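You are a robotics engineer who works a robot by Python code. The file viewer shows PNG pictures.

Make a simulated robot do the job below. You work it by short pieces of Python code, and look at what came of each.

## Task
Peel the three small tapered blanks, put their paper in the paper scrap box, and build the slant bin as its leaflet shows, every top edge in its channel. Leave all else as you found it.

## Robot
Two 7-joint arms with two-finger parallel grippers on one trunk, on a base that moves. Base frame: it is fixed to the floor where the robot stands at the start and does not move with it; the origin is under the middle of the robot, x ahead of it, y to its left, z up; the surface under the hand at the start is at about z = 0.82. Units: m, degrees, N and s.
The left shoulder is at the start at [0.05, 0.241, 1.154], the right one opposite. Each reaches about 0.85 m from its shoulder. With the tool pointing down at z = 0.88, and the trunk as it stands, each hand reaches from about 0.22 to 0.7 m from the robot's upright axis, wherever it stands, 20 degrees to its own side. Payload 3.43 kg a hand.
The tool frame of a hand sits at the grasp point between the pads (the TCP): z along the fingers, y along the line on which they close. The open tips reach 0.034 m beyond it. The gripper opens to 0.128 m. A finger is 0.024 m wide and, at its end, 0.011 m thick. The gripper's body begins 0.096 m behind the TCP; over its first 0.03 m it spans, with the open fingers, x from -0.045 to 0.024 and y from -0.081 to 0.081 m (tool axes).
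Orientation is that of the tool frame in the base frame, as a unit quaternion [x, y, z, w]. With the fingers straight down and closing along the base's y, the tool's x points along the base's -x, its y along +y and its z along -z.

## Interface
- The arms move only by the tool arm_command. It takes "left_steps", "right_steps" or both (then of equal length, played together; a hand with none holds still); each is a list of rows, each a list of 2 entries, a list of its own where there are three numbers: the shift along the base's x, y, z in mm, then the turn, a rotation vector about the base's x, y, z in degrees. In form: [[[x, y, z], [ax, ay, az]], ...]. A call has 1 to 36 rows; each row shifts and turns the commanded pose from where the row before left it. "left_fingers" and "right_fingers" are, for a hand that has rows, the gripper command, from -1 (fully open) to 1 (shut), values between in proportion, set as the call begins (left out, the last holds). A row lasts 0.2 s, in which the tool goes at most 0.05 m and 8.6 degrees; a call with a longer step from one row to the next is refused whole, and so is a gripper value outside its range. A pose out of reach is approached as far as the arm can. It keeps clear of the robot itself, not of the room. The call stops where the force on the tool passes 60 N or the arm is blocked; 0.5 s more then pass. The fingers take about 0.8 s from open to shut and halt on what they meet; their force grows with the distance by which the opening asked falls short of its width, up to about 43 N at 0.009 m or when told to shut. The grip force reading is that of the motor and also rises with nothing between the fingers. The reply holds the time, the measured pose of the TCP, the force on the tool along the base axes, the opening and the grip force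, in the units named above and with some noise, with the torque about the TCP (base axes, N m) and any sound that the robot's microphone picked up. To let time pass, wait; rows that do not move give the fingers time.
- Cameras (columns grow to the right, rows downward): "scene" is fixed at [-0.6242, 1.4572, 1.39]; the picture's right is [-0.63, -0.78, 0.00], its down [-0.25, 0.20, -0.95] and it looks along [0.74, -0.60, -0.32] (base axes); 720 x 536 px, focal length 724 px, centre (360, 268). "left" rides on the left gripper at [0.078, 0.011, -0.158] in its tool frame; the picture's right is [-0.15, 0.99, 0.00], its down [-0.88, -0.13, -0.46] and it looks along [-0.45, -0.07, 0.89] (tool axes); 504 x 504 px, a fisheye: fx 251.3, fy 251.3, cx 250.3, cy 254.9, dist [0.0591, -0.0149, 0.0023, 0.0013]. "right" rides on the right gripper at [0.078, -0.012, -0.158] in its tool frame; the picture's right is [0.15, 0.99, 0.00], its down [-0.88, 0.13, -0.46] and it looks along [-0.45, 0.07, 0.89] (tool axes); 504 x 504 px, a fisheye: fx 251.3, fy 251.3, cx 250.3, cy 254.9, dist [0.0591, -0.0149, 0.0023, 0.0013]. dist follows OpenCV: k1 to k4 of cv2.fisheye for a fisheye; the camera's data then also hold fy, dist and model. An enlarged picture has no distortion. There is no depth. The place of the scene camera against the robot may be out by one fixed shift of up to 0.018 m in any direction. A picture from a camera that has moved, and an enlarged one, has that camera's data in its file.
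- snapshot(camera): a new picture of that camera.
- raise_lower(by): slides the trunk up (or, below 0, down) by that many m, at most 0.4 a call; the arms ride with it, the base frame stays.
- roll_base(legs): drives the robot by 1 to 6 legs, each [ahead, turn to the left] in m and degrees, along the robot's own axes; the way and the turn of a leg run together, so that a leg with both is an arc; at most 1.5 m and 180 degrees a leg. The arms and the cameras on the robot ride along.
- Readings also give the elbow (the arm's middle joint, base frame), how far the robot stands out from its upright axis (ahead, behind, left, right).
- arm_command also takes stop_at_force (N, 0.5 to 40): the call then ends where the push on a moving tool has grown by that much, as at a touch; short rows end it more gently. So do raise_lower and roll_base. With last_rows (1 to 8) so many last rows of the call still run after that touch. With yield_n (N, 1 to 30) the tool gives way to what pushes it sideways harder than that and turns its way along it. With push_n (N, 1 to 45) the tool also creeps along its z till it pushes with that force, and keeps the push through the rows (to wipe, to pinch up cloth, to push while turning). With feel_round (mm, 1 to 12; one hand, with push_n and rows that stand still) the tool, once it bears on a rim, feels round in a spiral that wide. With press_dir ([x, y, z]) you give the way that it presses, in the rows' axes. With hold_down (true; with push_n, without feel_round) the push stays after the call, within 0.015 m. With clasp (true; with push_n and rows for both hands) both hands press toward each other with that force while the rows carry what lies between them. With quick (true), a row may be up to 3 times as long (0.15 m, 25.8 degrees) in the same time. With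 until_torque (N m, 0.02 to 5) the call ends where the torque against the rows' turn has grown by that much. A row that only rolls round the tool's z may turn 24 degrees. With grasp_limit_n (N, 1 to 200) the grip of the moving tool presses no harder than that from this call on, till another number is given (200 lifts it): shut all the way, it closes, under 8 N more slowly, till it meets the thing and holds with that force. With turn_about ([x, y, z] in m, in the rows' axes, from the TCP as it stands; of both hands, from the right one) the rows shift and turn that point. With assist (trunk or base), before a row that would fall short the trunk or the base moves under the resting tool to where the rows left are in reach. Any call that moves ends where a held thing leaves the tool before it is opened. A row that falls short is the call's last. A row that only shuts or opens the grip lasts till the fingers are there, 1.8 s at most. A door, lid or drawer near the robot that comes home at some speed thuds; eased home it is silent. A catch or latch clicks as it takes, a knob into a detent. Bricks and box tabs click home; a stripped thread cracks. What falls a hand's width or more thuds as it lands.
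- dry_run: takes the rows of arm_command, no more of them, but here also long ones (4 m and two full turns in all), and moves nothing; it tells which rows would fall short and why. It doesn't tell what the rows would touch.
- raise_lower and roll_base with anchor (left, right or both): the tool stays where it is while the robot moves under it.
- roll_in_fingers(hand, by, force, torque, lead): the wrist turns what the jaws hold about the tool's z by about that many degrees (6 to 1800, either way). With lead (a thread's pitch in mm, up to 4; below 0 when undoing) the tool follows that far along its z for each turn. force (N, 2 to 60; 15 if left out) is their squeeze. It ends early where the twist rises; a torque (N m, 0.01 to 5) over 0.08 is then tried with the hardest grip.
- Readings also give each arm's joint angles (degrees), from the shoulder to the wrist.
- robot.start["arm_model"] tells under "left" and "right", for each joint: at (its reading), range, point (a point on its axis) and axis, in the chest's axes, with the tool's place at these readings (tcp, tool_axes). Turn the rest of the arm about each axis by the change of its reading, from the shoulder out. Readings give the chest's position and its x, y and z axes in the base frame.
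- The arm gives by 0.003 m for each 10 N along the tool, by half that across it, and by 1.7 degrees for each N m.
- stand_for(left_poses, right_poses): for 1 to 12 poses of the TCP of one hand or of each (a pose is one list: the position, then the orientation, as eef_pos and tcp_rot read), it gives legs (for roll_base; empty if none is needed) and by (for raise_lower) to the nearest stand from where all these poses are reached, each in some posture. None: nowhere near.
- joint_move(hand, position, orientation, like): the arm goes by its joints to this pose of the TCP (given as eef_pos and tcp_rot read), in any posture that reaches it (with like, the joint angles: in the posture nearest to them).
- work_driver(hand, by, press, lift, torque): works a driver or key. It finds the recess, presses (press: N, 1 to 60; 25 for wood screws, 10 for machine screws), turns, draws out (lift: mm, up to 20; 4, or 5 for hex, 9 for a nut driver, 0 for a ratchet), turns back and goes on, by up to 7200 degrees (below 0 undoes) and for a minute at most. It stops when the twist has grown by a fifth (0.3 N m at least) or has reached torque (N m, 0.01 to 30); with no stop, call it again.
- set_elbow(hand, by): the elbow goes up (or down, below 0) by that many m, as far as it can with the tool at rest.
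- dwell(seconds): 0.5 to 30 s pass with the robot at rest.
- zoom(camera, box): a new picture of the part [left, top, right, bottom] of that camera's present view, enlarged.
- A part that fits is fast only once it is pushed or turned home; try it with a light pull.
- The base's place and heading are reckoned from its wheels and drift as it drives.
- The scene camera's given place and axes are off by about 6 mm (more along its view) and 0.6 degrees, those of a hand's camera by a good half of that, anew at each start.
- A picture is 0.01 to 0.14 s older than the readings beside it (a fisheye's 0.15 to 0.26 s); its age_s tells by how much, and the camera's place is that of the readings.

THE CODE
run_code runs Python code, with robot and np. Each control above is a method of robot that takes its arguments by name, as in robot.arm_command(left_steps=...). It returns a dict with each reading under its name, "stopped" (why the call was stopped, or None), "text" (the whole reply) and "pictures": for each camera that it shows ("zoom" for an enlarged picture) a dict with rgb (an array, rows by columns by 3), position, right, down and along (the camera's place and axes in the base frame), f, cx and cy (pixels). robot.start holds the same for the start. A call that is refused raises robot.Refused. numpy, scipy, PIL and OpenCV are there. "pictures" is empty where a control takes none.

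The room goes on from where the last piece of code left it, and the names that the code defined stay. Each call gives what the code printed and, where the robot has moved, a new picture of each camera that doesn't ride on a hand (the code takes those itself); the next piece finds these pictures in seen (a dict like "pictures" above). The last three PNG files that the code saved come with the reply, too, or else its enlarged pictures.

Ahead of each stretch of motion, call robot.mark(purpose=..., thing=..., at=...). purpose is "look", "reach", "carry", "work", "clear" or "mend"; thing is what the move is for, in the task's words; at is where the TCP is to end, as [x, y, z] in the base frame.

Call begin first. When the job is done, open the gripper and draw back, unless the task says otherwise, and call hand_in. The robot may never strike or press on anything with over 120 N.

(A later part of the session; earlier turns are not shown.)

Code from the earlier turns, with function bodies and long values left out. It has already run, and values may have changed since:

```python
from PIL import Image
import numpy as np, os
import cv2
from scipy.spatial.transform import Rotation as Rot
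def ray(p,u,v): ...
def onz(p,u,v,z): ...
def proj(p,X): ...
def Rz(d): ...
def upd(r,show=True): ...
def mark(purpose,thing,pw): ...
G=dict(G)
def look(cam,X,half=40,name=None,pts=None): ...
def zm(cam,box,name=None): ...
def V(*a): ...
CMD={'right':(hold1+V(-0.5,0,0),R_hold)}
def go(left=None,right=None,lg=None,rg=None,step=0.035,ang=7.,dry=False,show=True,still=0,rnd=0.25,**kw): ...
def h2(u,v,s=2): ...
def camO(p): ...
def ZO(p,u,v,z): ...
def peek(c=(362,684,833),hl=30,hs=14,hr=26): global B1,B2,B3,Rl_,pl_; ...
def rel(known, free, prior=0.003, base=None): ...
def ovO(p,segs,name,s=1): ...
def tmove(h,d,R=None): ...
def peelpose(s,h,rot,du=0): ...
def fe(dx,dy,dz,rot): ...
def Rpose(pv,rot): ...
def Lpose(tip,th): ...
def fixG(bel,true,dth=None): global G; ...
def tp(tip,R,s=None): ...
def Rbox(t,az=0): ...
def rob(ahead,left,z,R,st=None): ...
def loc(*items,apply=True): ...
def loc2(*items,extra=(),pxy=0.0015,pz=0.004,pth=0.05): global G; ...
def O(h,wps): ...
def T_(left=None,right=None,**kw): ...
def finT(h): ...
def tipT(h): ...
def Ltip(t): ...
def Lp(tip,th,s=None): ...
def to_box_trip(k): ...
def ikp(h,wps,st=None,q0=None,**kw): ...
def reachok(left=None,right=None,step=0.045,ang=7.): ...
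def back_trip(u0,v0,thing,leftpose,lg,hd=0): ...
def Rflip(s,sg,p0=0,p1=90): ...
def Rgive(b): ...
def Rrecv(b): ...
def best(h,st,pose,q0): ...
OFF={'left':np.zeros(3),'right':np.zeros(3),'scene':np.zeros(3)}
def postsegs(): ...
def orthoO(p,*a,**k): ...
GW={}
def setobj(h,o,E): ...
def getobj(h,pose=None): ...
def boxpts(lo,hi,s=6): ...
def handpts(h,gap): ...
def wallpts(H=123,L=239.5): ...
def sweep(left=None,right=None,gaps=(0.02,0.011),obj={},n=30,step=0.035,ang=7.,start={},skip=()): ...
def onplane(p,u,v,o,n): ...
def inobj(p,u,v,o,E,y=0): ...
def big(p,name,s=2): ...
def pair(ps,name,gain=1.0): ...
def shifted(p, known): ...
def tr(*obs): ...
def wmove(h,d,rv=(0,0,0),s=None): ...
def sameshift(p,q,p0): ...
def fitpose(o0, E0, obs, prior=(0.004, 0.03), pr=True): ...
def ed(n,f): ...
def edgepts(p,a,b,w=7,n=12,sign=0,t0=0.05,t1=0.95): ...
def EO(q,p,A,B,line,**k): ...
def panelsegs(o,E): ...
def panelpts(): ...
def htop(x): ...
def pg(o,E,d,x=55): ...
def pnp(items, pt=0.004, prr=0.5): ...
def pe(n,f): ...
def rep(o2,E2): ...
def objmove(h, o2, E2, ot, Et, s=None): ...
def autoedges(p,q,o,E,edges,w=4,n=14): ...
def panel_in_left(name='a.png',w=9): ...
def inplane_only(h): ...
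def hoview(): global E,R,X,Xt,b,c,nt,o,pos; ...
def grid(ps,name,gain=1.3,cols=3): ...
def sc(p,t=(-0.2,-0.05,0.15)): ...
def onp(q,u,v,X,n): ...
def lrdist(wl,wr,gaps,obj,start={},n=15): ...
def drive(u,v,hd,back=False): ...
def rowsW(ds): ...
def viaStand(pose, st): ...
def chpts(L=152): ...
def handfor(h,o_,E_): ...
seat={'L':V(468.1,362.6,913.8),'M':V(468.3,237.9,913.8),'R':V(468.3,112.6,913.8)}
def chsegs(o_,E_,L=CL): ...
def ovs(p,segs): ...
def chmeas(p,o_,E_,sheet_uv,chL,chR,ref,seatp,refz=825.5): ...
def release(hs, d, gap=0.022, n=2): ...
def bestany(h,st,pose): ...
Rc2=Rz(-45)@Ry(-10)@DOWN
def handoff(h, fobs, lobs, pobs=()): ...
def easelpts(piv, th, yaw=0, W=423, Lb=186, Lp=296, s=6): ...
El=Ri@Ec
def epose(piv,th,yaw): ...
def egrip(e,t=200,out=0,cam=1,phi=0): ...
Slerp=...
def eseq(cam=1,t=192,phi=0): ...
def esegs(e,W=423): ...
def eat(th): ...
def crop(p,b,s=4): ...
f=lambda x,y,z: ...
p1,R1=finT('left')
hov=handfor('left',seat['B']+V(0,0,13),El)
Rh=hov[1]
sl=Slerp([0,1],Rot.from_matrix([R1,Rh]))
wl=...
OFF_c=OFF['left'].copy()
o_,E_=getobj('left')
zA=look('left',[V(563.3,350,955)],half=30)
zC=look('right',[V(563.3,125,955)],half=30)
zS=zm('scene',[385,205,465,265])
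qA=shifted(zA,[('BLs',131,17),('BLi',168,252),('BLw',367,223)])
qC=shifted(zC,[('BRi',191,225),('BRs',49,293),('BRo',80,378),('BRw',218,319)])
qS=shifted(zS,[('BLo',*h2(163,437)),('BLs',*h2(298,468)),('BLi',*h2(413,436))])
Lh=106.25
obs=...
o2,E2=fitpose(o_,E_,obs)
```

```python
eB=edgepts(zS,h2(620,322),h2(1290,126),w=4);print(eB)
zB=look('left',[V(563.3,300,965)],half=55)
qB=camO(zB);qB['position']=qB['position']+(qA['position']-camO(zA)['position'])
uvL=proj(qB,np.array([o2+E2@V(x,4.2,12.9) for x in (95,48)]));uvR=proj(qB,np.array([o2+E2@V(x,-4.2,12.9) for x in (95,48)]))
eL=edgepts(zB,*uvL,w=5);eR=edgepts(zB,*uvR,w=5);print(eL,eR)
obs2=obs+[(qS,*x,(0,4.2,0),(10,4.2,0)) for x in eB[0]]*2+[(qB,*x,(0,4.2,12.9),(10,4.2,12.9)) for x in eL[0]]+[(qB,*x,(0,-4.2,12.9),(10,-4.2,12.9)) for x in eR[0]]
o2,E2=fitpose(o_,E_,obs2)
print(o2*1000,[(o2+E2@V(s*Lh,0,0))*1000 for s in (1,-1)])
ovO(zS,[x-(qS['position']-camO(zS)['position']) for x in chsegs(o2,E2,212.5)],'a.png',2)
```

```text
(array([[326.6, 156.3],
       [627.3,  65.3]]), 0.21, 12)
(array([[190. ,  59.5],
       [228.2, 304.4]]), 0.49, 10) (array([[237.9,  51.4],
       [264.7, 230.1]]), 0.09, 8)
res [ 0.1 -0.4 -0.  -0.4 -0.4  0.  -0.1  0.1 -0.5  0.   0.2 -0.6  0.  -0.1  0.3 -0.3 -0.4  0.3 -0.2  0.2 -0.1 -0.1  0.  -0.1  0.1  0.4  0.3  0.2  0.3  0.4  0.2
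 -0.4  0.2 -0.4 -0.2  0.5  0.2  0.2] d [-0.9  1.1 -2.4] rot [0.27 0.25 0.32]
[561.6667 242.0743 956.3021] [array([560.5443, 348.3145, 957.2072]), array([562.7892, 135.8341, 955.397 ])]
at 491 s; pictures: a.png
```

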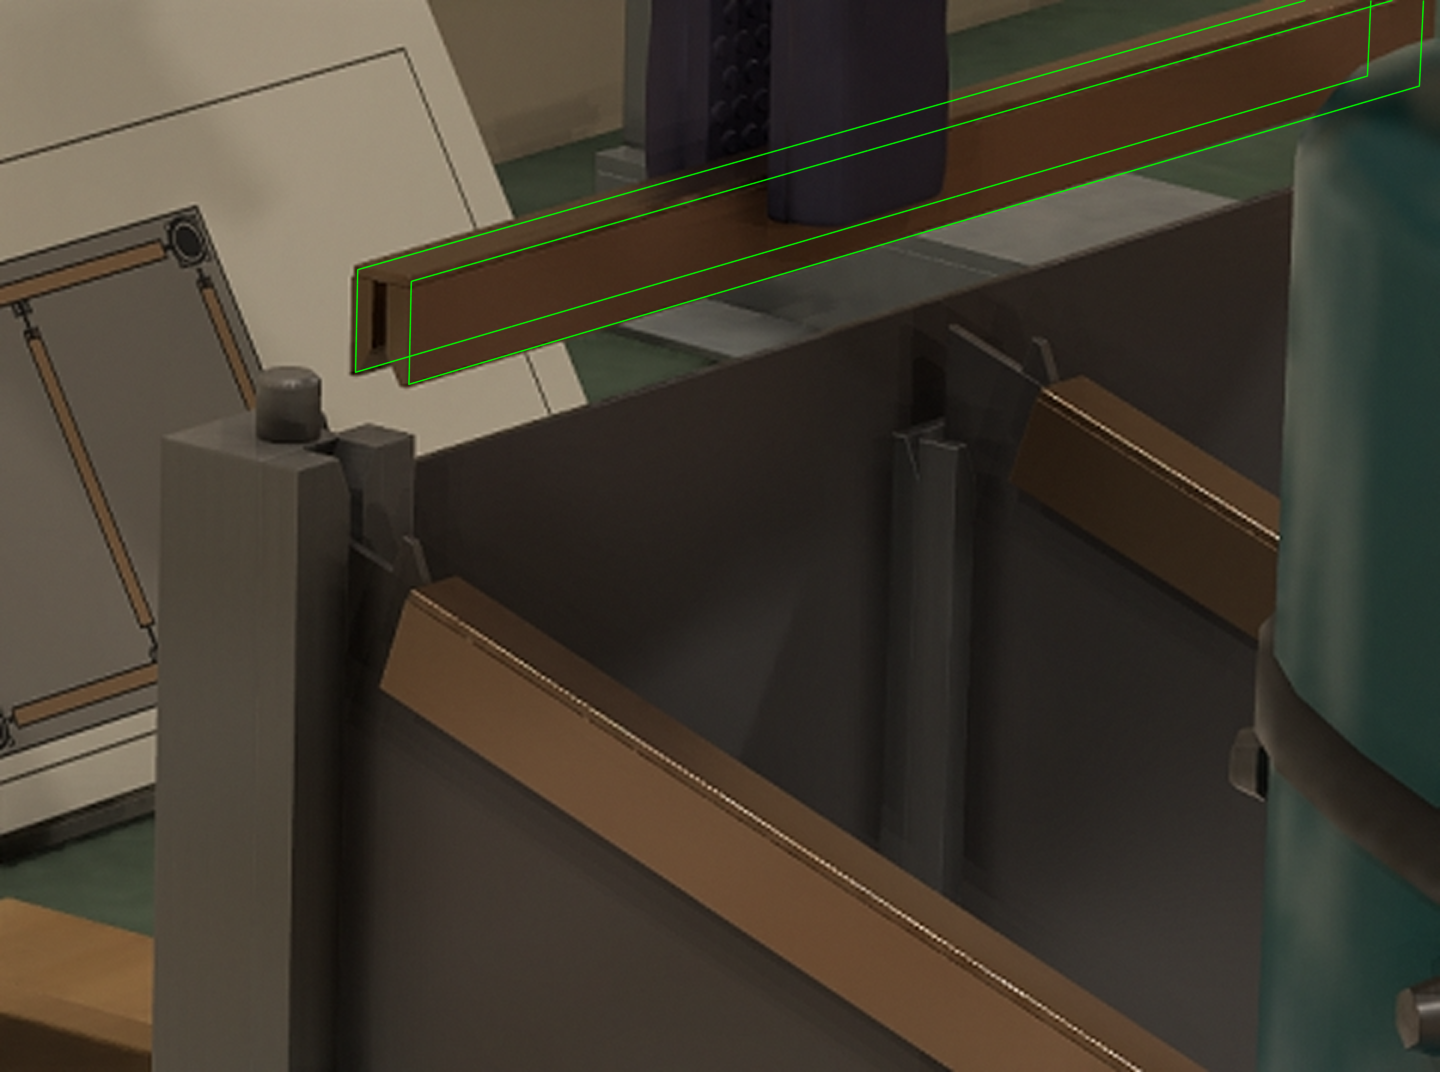

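```python
w=objmove('left',o2,E2,seat['B']+V(0,0,3.5),El)
mark('work','long channel onto the back wall',w[0]+V(0,0,-15))
pm,Rm=finT('left');setobj('left',o2,E2)
go(left=[w],still=2)
o_,E_=getobj('left');print(o_)
zA=look('left',[V(563.3,350,950)],half=30);zC=look('right',[V(563.3,125,950)],half=30)
zS=zm('scene',[385,205,465,265])
pair([zA,zC],'a.png',1.4);big(zS,'b.png',2)
```

```text
t 491.9 stopped: None
  * left_mean force [-0.11, -0.27, -0.98]
  * right_mean force [-0.29, 0.13, 0.06]
  * left joints allow a turn about the tool's z of [170.0, -170.0]
  left W [566.0668 265.4452 992.1   ] z [ 0.009 -0.018 -1.   ] F [-0.1453 -0.6848 -0.7   ] gap 0.0083 gf 43.2 q [86.8, 12.5, -83.2, 76.4, 84.8, -94.1, 4.2] elb [0.57 0.57 1.2 ]
  right W [467.7349 -16.3834 994.3   ] z [ 0.126 -0.123 -0.984] F [ 1.1087  0.8893 -0.2   ] gap 0.0341 gf 0.1 q [87.1, 41.9, -84.0, 82.5, -100.8, 87.8, -126.3] elb [ 0.14 -0.02  1.21]
   left fin [566. 267. 992.] err [1.2 4.7 1.3] [ 0.05 -0.12  0.11]
[0.5654 0.2396 0.9491]
at 492 s; pictures: scene, a.png, b.png
```

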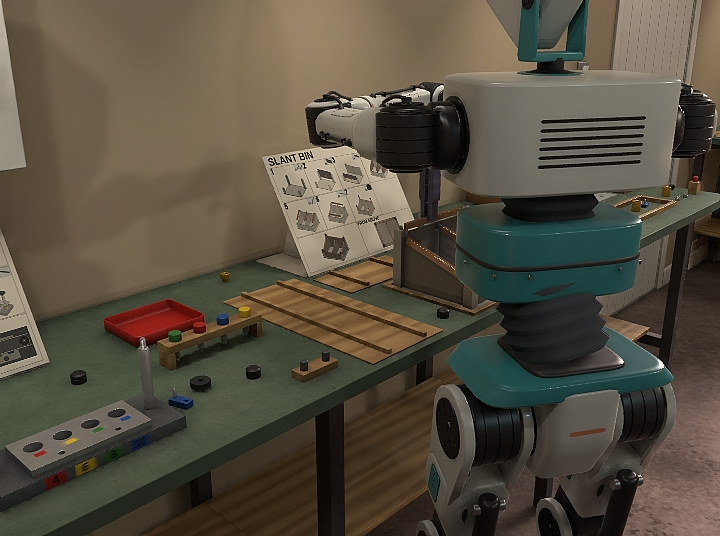

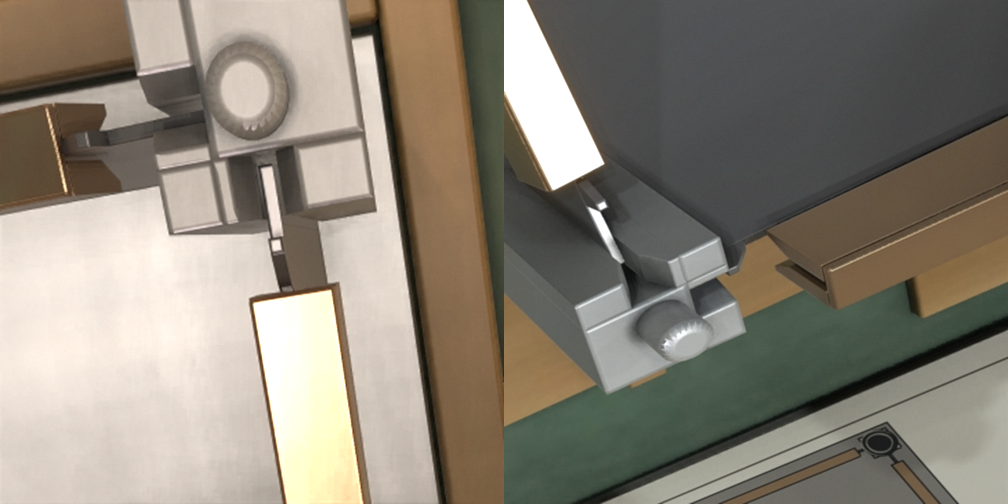

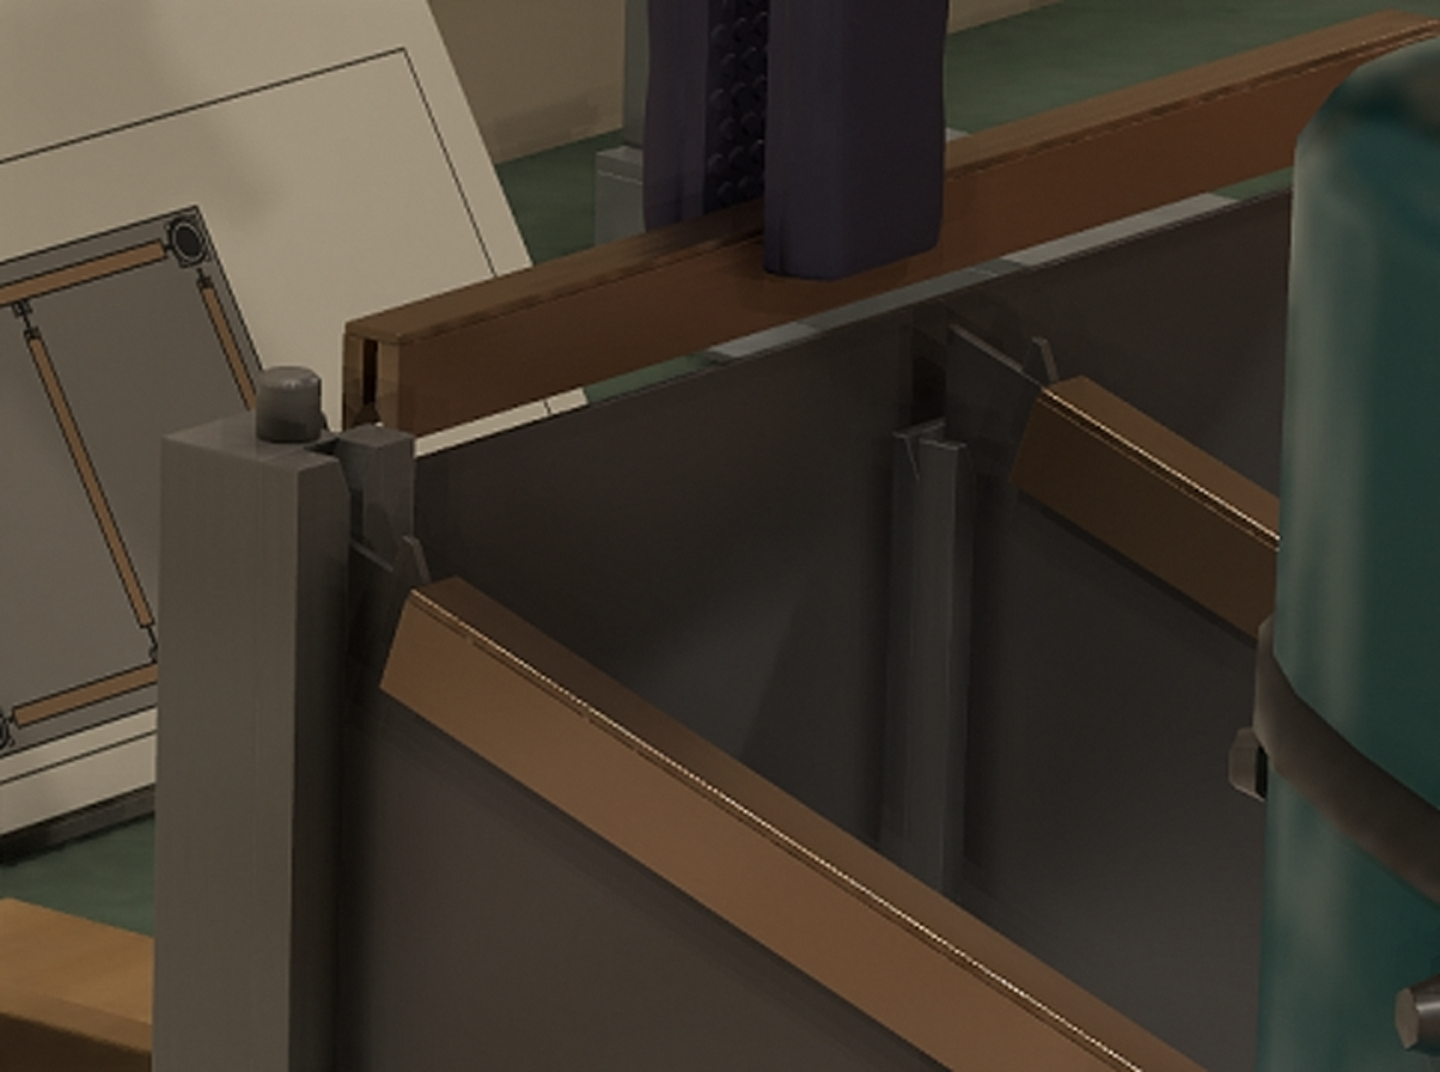

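```python
qA=shifted(zA,[('BLi',168,235),('BLw',376,209)])
qC=shifted(zC,[('BRi',213,236),('BRs',71,304),('BRo',102,393),('BRw',241,332)])
eB=edgepts(zS,h2(440,425),h2(1280,178),w=3)
obs=[(qA,249,297,(Lh,4.2,12.9),None),(qA,339,282,(Lh,-4.2,12.9),None),
(qS,*h2(346,322),(Lh,-4.2,12.9),None),(qS,*h2(403,333),(Lh,4.2,12.9),None),
(qC,324,267,(-Lh,4.2,12.9),None),(qC,332,308,(-Lh,-4.2,12.9),None),(qC,262,233,(-Lh,4.2,0),None),(qC,271,268,(-Lh,-4.2,0),None)]+[(qS,*x,(0,4.2,0),(10,4.2,0)) for x in eB[0]]*2
o2,E2=fitpose(o_,E_,obs)
print(o2*1000,[(o2+E2@V(s*Lh,0,0))*1000 for s in (1,-1)])
print('sheet',(onz(qA,277,244,0.950)*1000).round(1),(onz(qA,287,289,0.945)*1000).round(1))
```

```text
left shift [-2.31 -0.19 -0.13] res [0.46 0.46]
right shift [-2.62 -0.36  0.31] res [0.35 0.39 0.22 0.25]
res [ 0.4 -0.6 -0.  -0.6 -0.6  0.  -0.3 -0.2 -0.2  0.1  0.2 -0.3  0.2 -0.1  0.1 -0.1  0.1 -0.1 -0.1  0.7  0.2  0.1  0.6  0.4  0.5 -0.4  0.5 -0.4] d [-0.9 -1.2 -0.5] rot [0.31 0.52 0.01]
[564.5218 238.3468 948.5508] [array([564.8283, 344.596 , 948.8062]), array([564.2152, 132.0975, 948.2954])]
sheet [563.4 349.5 950. ] [563.3 345.  945. ]
at 492 s; pictures: none, as the robot has not moved
```

```python
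rows=rowsW([(-1.1,-0.3,-2.5),(0,0,-3),(0,0,-3),(0,0,-3),(0,0,-3),(0,0,-3),(0,0,-2.5),(0,0,0)])
setobj('left',o2,E2)
r=upd(robot.arm_command(left_steps=rows,stop_at_force=20));CMD.pop('left',None)
print(getobj('left')[0],r['left_wrist_torque'])
zA=look('left',[V(563.3,350,950)],half=30);zC=look('right',[V(563.3,128,945)],half=20)
zS=zm('scene',[385,205,465,265])
pair([zA,zC],'a.png',1.4);big(zS,'b.png',2)
```

```text
t 494.0 stopped: stopped in row 8 (left hand): the force on the tool changed by as much as was asked; the commanded pose now lies on the row's line, as far along as the tool got
  * left joints allow a turn about the tool's z of [170.0, -170.0]
  * stopped in row 8 (left hand) the force on the tool changed by as much as was asked; the commanded pose now lies on the row's line, as far along as the tool got
  left W [564.0332 262.6054 983.    ] z [ 0.015 -0.031 -0.999] F [-0.0504  0.7263  0.1   ] gap 0.0083 gf 43.0 q [85.7, 12.7, -83.2, 77.2, 83.6, -93.1, 4.9] elb [0.57 0.57 1.2 ]
  right W [467.5393 -16.3419 994.5   ] z [ 0.126 -0.123 -0.984] F [ 0.0563 -0.2164  0.8   ] gap 0.0341 gf 0.0 q [87.1, 41.9, -84.0, 82.5, -100.8, 87.8, -126.3] elb [ 0.14 -0.02  1.21]
[0.5627 0.2358 0.9399] [0.06, 0.02, 0.14]
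at 494 s; pictures: scene, a.png, b.png
```

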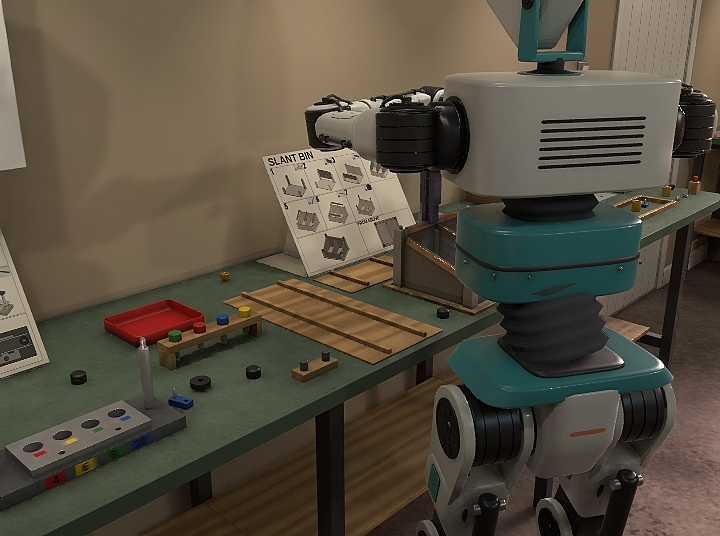

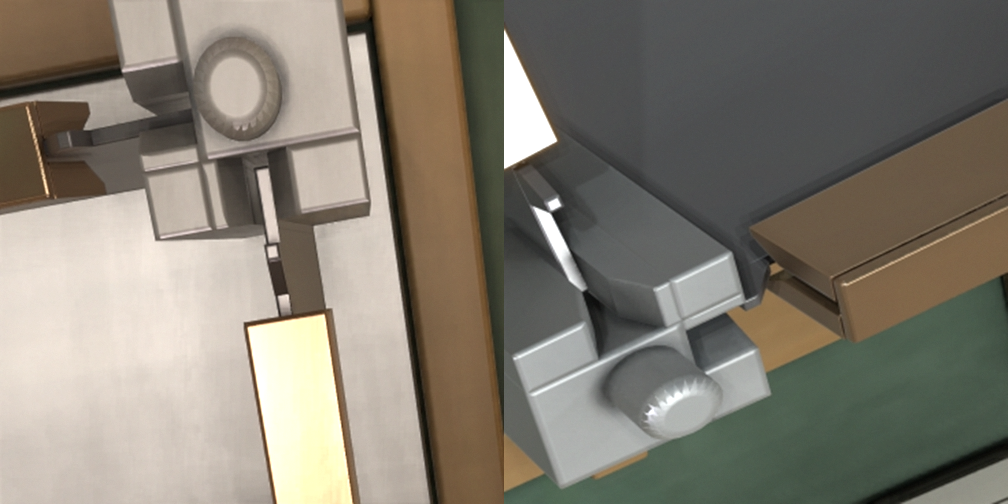

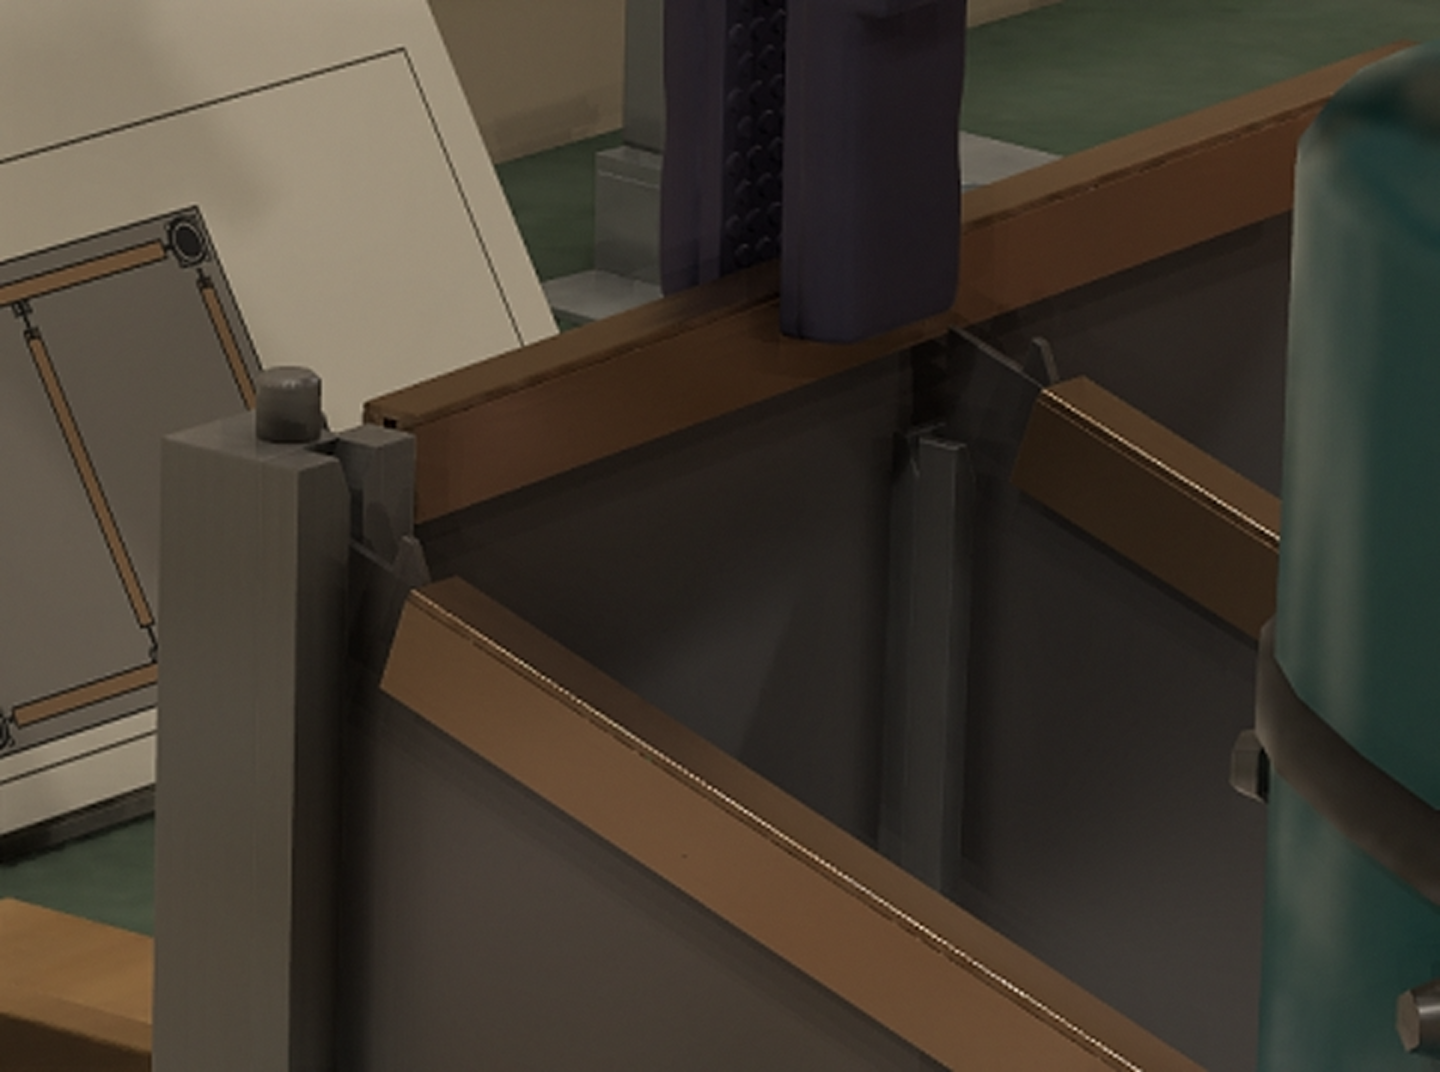

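```python
print(r['text'][:900])
nv=np.array([0,1.,0]);nu=np.array([1.,0,0])
print('panel corner',onp(qS,*h2(950,325),(0,238.5,0),nv).round(1),onp(qS,*h2(1020,370),(0,238.5,0),nv).round(1),onp(qS,*h2(947,415),(0,238.5,0),nv).round(1))
eB=edgepts(zS,h2(430,517),h2(1280,215),w=3);print([onp(qS,*x,(559.1,0,0),nu).round(1) for x in eB[0]])
print('left end top',onp(qS,*h2(366,403),(567.5,0,0),nu).round(1))
z2=look('scene',[V(558,238,940)],half=11);big(z2,'a.png',2)
z3=look('right',[V(558,238,940)],half=14);big(z3,'b.png',2)
```

```text
clock: 494.0
left_eef_pos: [0.5115, 0.3985, 0.983]
left_tcp_rot: [0.632, 0.775, -0.004, 0.017]
left_contact_force: [-0.2, 0.7, 0.1]
left_wrist_torque: [0.06, 0.02, 0.14]
left_finger_gap: 0.0083
left_gripper_force: 43.0
left_joint angles: [85.7, 12.7, -83.2, 77.2, 83.6, -93.1, 4.9]
left_elbow: [0.4549, 0.7009, 1.1958]
right_eef_pos: [0.475, 0.1056, 0.9945]
right_tcp_rot: [0.282, 0.955, -0.024, 0.085]
right_contact_force: [0.1, -0.2, 0.8]
right_wrist_torque: [-0.01, 0.01, 0.01]
right_finger_gap: 0.0341
right_gripper_force: 0.0
right_joint angles: [87.1, 41.9, -84.0, 82.5, -100.8, 87.8, -126.3]
right_elbow: [0.1554, 0.0391, 1.2103]
left joints allow a turn about the tool's z of: [170.0, -170.0]
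trunk travel left (down, up): [-0.389, 0.012]
robot x, y, heading: [0.0213, 0.5449, -19.2]
stands out: [0.605, 0.28, 0.353, 0.499]
chest position: [0.0208, 0.5451, 1.2177]
chest axes: [[0.9435, -0.33
panel corner [557.4 238.5 942.9] [546.1 238.5 939. ] [557.4 238.5 930.9]
[array([559.1, 331.9, 938.2]), array([559.1, 174.8, 943.2])]
left end top [567.5 342.8 951.6]
at 494 s; pictures: a.png, b.png
```

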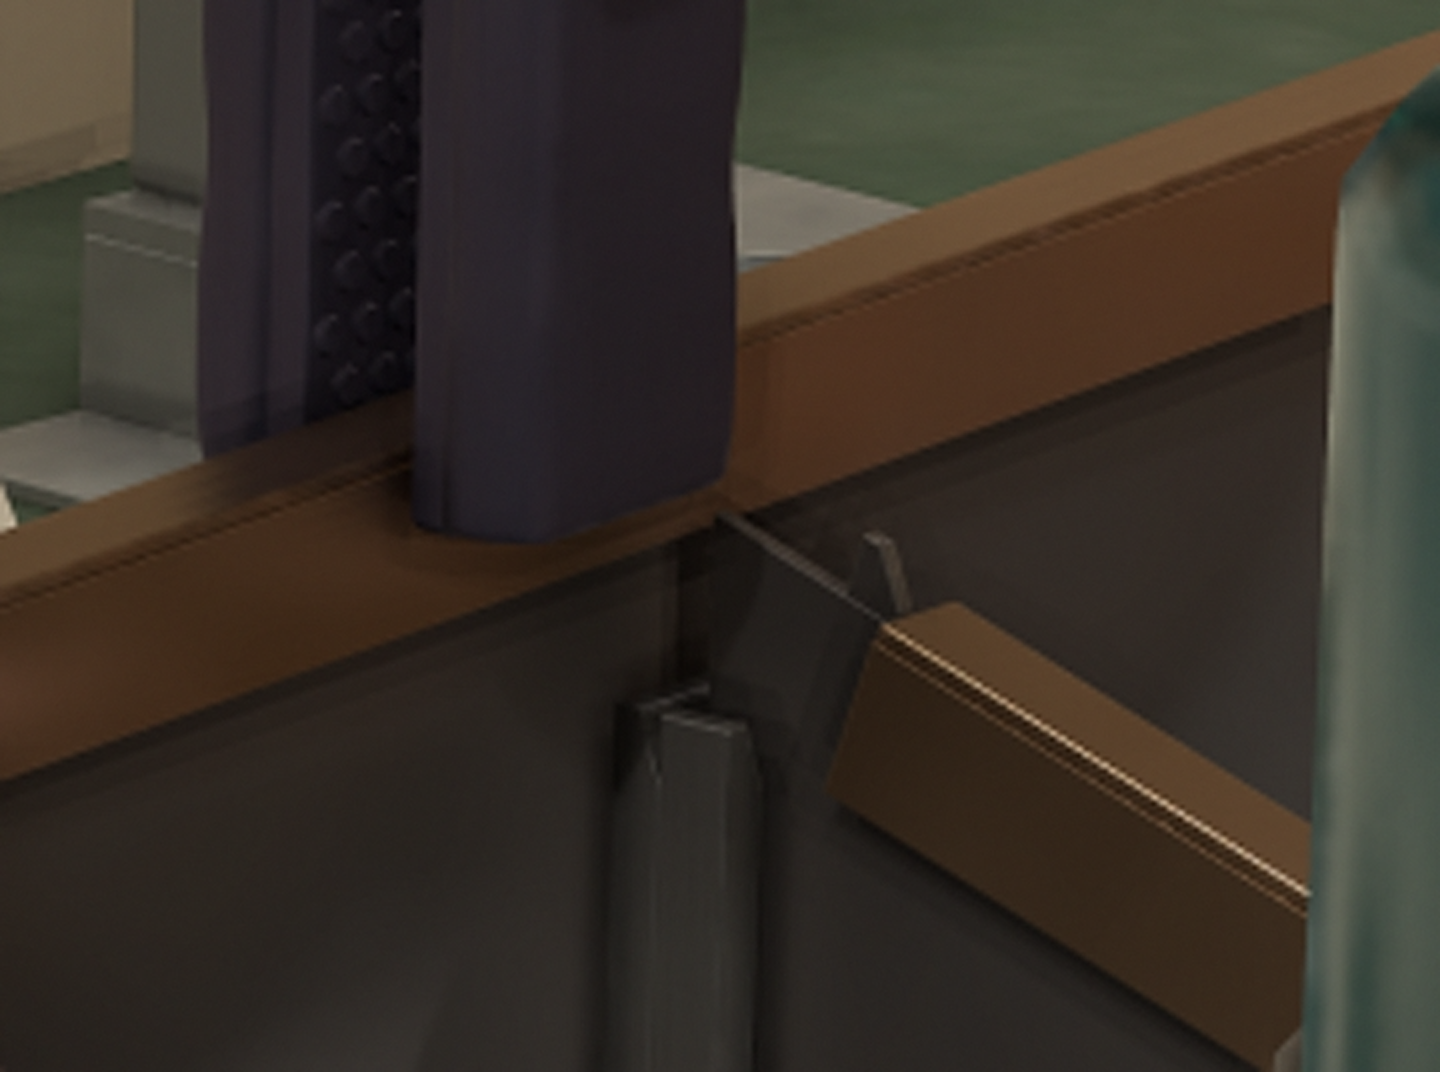

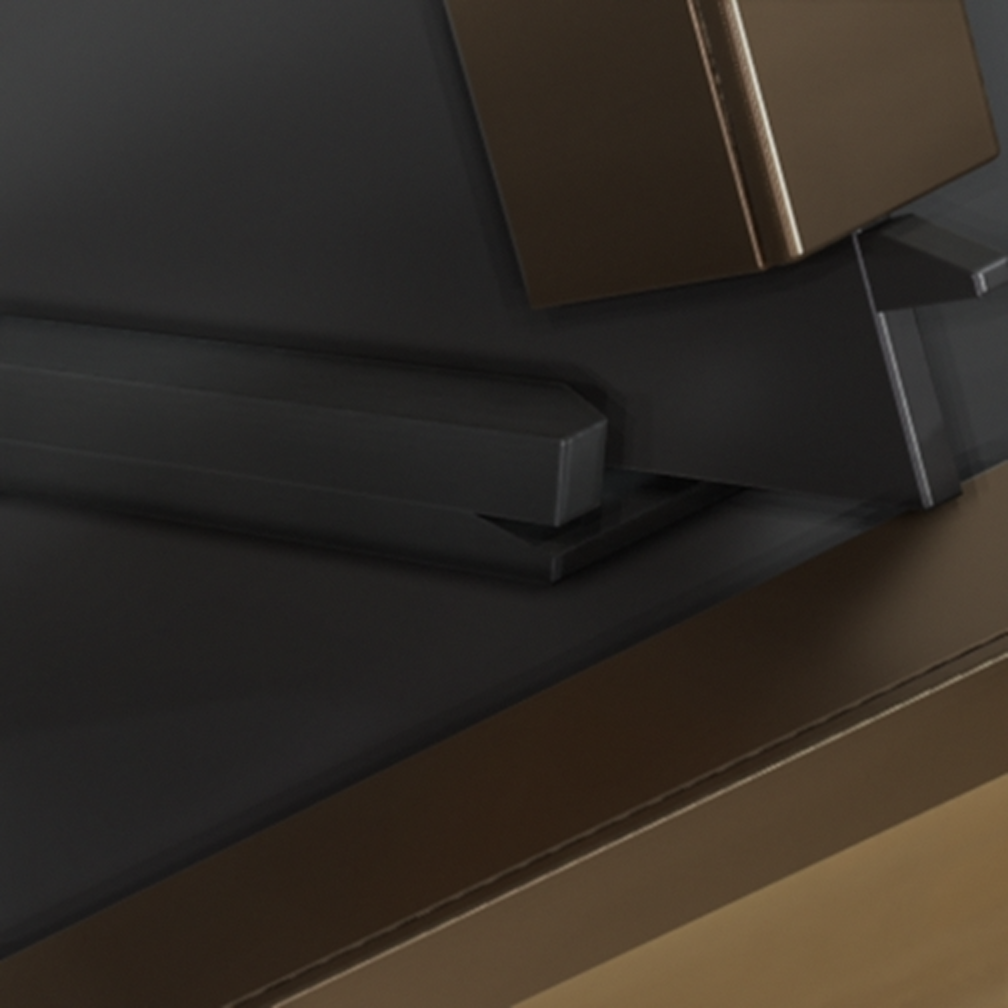

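```python
z3=look('right',[V(563.3,129,948)],half=11);big(z3,'a.png',2)
qC=shifted(zC,[('BRi',224,250),('BRs',10,355),('BRo',56,489),('BRw',268,397)])
q3=camO(z3);q3['position']=q3['position']+qC['position']-camO(zC)['position']
for zt in (943,944.6,946):
    print(zt,[(onz(qC,*x,zt/1000)*1000).round(1) for x in ((246,228),(265,278))],[(onz(qC,*x,(zt+12.9)/1000)*1000).round(1) for x in ((341,280),(353,343))])
print('ear top',(onz(qC,250,303,0.950)*1000).round(1))
```

```text
right shift [-2.39 -0.7  -0.78] res [0.35 0.35 0.14 0.26]
943 [array([559.1, 129.5, 943. ]), array([567., 130., 943.])] [array([559.6, 130.8, 955.9]), array([568.7, 130.5, 955.9])]
944.6 [array([557.6, 128.8, 944.6]), array([565.5, 129.3, 944.6])] [array([558. , 130.1, 957.5]), array([567. , 129.8, 957.5])]
946 [array([556.3, 128.2, 946. ]), array([564.2, 128.7, 946. ])] [array([556.6, 129.4, 958.9]), array([565.6, 129.2, 958.9])]
ear top [562.8 125.1 950. ]
at 494 s; pictures: a.png
```

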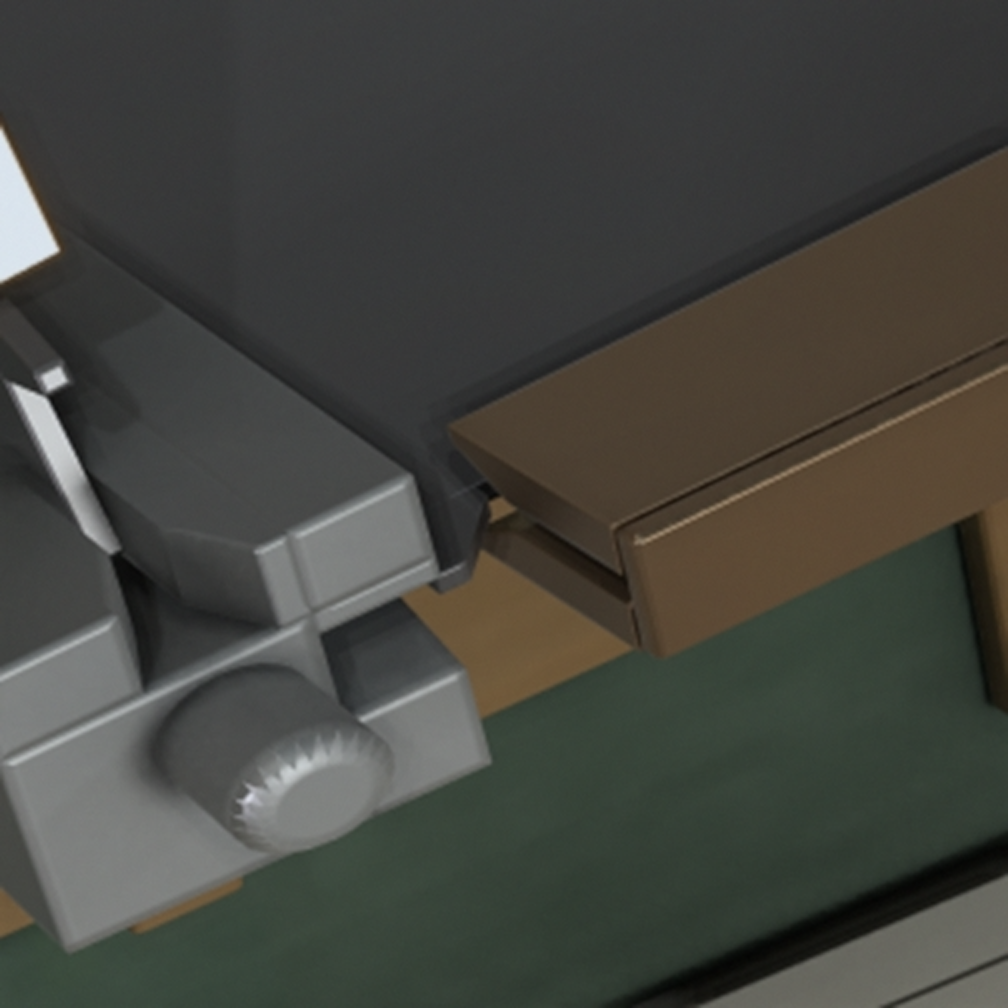

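```python
rows=rowsW([(0.8,1.0,0),(0,0,-2.5),(0,0,-2.5),(0,0,-2.5),(0,0,-2.5),(0,0,-2.5),(0,0,0)])
rv=G['R']@np.array([0.6,0,0]);rows[0][1]=[float(x) for x in rv];rows[1][1]=[float(x) for x in rv]
r=upd(robot.arm_command(left_steps=rows,stop_at_force=20));CMD.pop('left',None)
print(getobj('left')[0],r['left_wrist_torque'])
zA=look('left',[V(563.3,350,950)],half=30);zC=look('right',[V(563.3,128,945)],half=20)
zS=zm('scene',[385,205,465,265])
pair([zA,zC],'a.png',1.4);big(zS,'b.png',2)
```

```text
t 495.5 stopped: None
  * left joints allow a turn about the tool's z of [170.0, -170.0]
  * heard snap
  left W [566.0253 265.2495 975.2   ] z [ 0.015 -0.006 -1.   ] F [ 1.0286 -0.9338  7.2   ] gap 0.0085 gf 43.1 q [85.1, 11.7, -83.9, 75.4, 83.3, -93.5, 4.1] elb [0.57 0.57 1.19]
  right W [467.4415 -16.3211 994.6   ] z [ 0.126 -0.123 -0.984] F [-0.3142 -0.0356  0.1   ] gap 0.0341 gf 0.2 q [87.1, 41.9, -84.0, 82.5, -100.8, 87.7, -126.3] elb [ 0.14 -0.02  1.21]
[0.5639 0.2373 0.9301] [0.18, 0.15, 0.28]
at 496 s; pictures: scene, a.png, b.png
```

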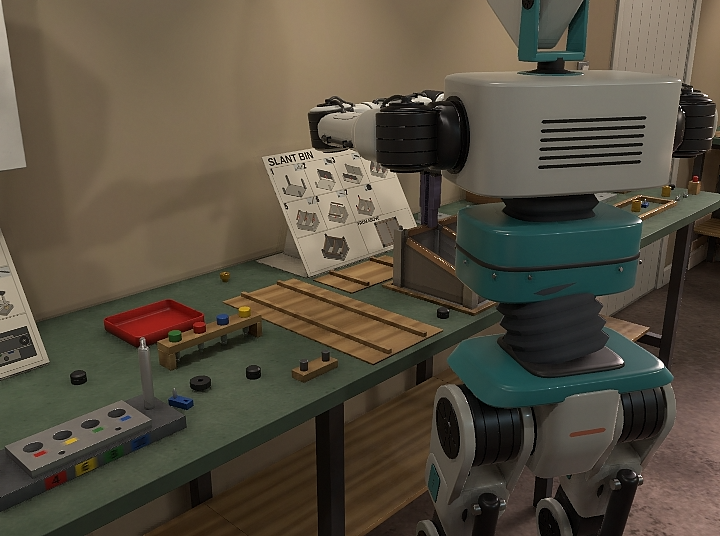

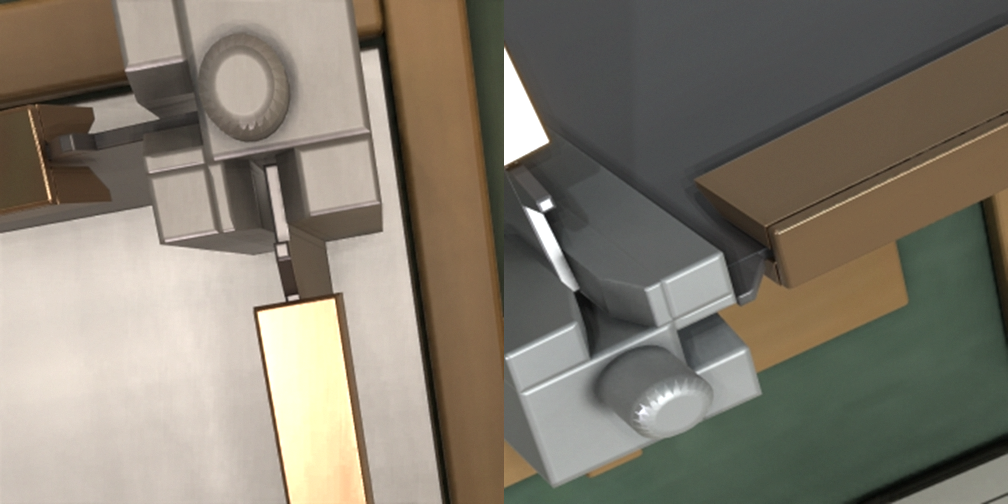

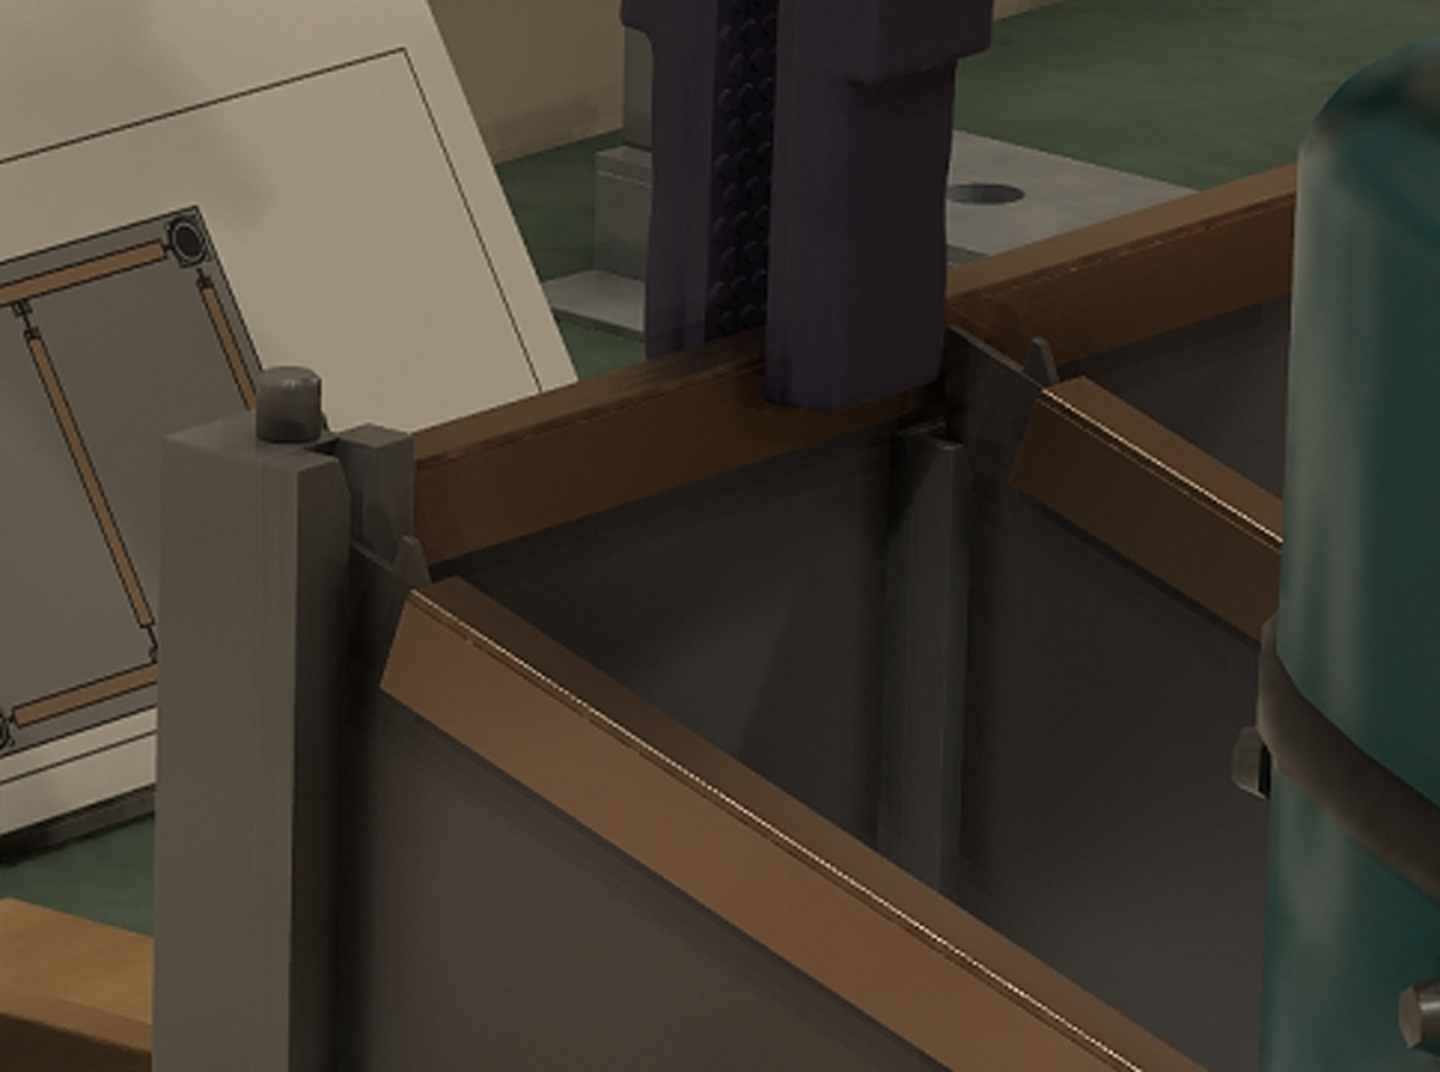

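```python
eB=edgepts(zS,h2(440,563),h2(880,434),w=3);eC=edgepts(zS,h2(1100,350),h2(1285,293),w=5)
print([onp(qS,*x,(559.1,0,0),nu).round(1) for x in list(eB[0])+list(eC[0])])
qC=shifted(zC,[('BRi',219,251),('BRs',3,357),('BRo',49,487),('BRw',258,394)])
print('right end lip',onp(qC,189,180,(559.1,0,0),nu).round(1))
zL=zm('scene',[345,183,395,222]);z2=look('right',[V(502,-60,830)],half=22)
z3=look('scene',[V(463,856,827)],half=12);z4=look('scene',[V(655,1066,827)],half=12);z1_=look('scene',[V(391,434,827)],half=12)
pair([zL,z2],'a.png',1.4);pair([z1_,z3,z4],'b.png',1.8)
```

```text
[array([559.1, 327.1, 932.2]), array([559.1, 255.2, 931.5]), array([559.1, 201.8, 932.1]), array([559.1, 165.4, 932.1])]
right shift [-2.64 -0.41  0.07] res [0.15 0.36 0.24 0.21]
right end lip [559.1 130.7 932.1]
at 496 s; pictures: a.png
```

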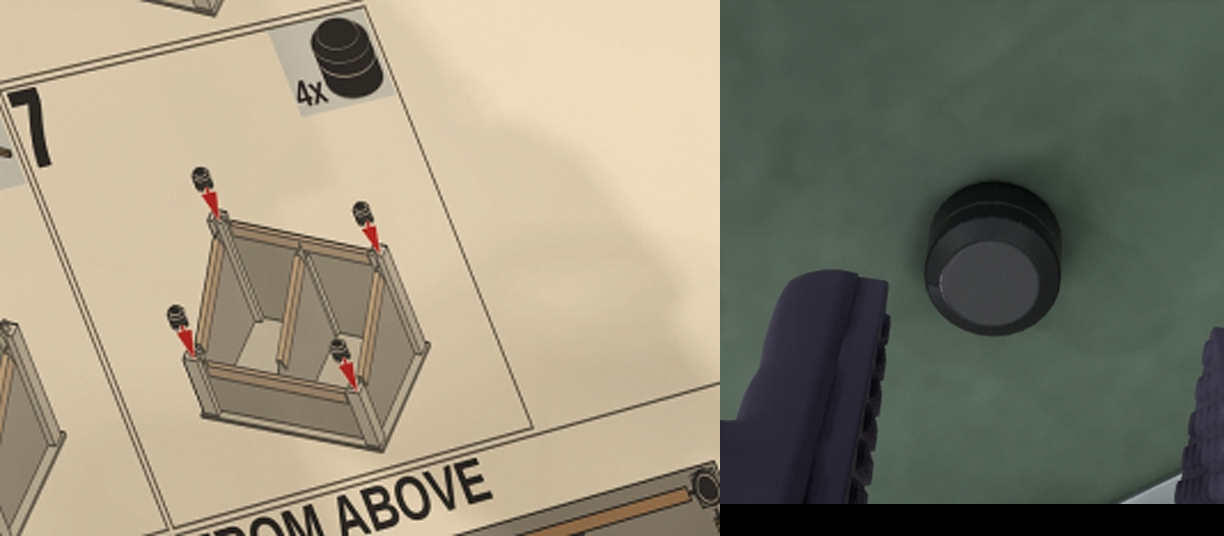

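```python
ims=[cv2.resize(np.ascontiguousarray(p['rgb'][:,110:610]),None,fx=1,fy=1) for p in (z1_,z3,z4)]
Image.fromarray(np.clip(np.concatenate(ims,1)*1.8,0,255).astype(np.uint8)).save('b.png')
print((ZO(z2,989-720,283,0.8345)).round(1),(ZO(z2,992-720,272,0.8315)).round(1))
```

```text
[507.3 -60.1 834.5] [507.  -59.4 831.5]
at 496 s; pictures: b.png
```

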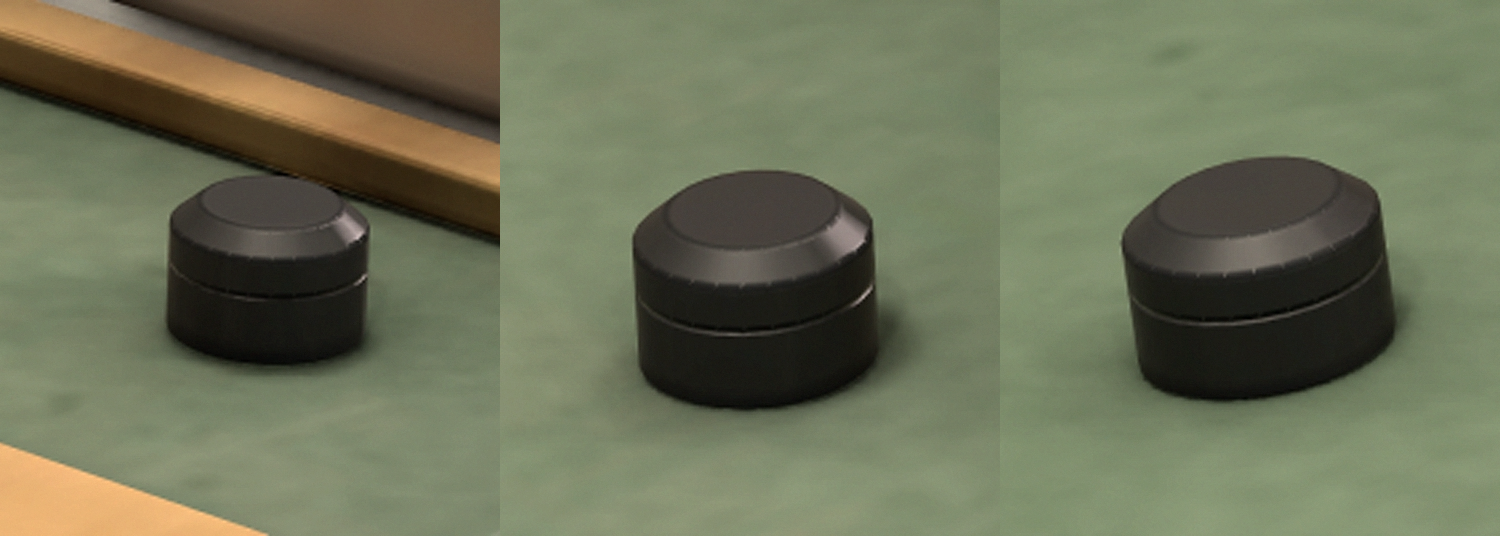

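```python
def capfit(p,top,topw,botf,bodyw,chf):
    q=camO(p);c0,d=ray(q,*botf);B=onz(q,*botf,0.819);h_=np.array([d[0],d[1],0]);h_/=np.linalg.norm(h_)
    dist=np.linalg.norm(B-c0);R=bodyw/2*dist/q['f']*(d@q['along'])
    C=B+h_*R
    T=onp(q,*top,C*1000,h_);F=onp(q,*chf,B*1000,h_)
    print('C',(C*1000).round(1),'R',round(R*1000,2),'rt',round(R*1000*topw/bodyw,2),'top',T.round(1),'h1',F[2].round(1));return T
capP={}
capP[1]=capfit(z1_,(272+110,205),142,(268+110,364),201,(270+110,259))
capP[3]=capfit(z3,(252+110,209),172,(258+110,408),242,(255+110,286))
capP[4]=capfit(z4,(249+110,197),184,(268+110,394),261,(255+110,272))
```

```text
C [388.4 433.7 819. ] R 12.48 rt 8.82 top [388.6 433.8 835.3] h1 833.0
C [460.7 858.4 819. ] R 12.47 rt 8.86 top [460.5 858.  835.5] h1 832.9
C [ 654.8 1066.7  819. ] R 13.25 rt 9.34 top [ 654.5 1066.   834.9] h1 832.7
at 496 s; pictures: none, as the robot has not moved
```

```python
a=ZO(z2,925-720,272,0.8325);b=ZO(z2,1061-720,272,0.8325);print(a,b,np.linalg.norm(a-b),z2['f'])
a=ZO(z3,133+110,243,0.8325);b=ZO(z3,374+110,222,0.8325);print(a,b,np.linalg.norm(a-b))
print(ZO(z2,989-720,283,0.8353))
print(finT('right'),Rc2)
```

```text
[499.4996 -68.8226 832.5   ] [513.9276 -48.8978 832.5   ] 24.600094461448016 1880.1
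[468.1398 867.6875 832.5   ] [453.7766 847.4714 832.5   ] 24.799022967100452
[506.942  -59.7787 835.3   ]
(array([ 0.468 , -0.0161,  0.9916]), array([[-0.6971,  0.7061,  0.1248],
       [ 0.6955,  0.7081, -0.1214],
       [-0.1741,  0.0022, -0.9847]])) [[-0.6964  0.7071  0.1228]
 [ 0.6964  0.7071 -0.1228]
 [-0.1736  0.     -0.9848]]
at 496 s; pictures: none, as the robot has not moved
```

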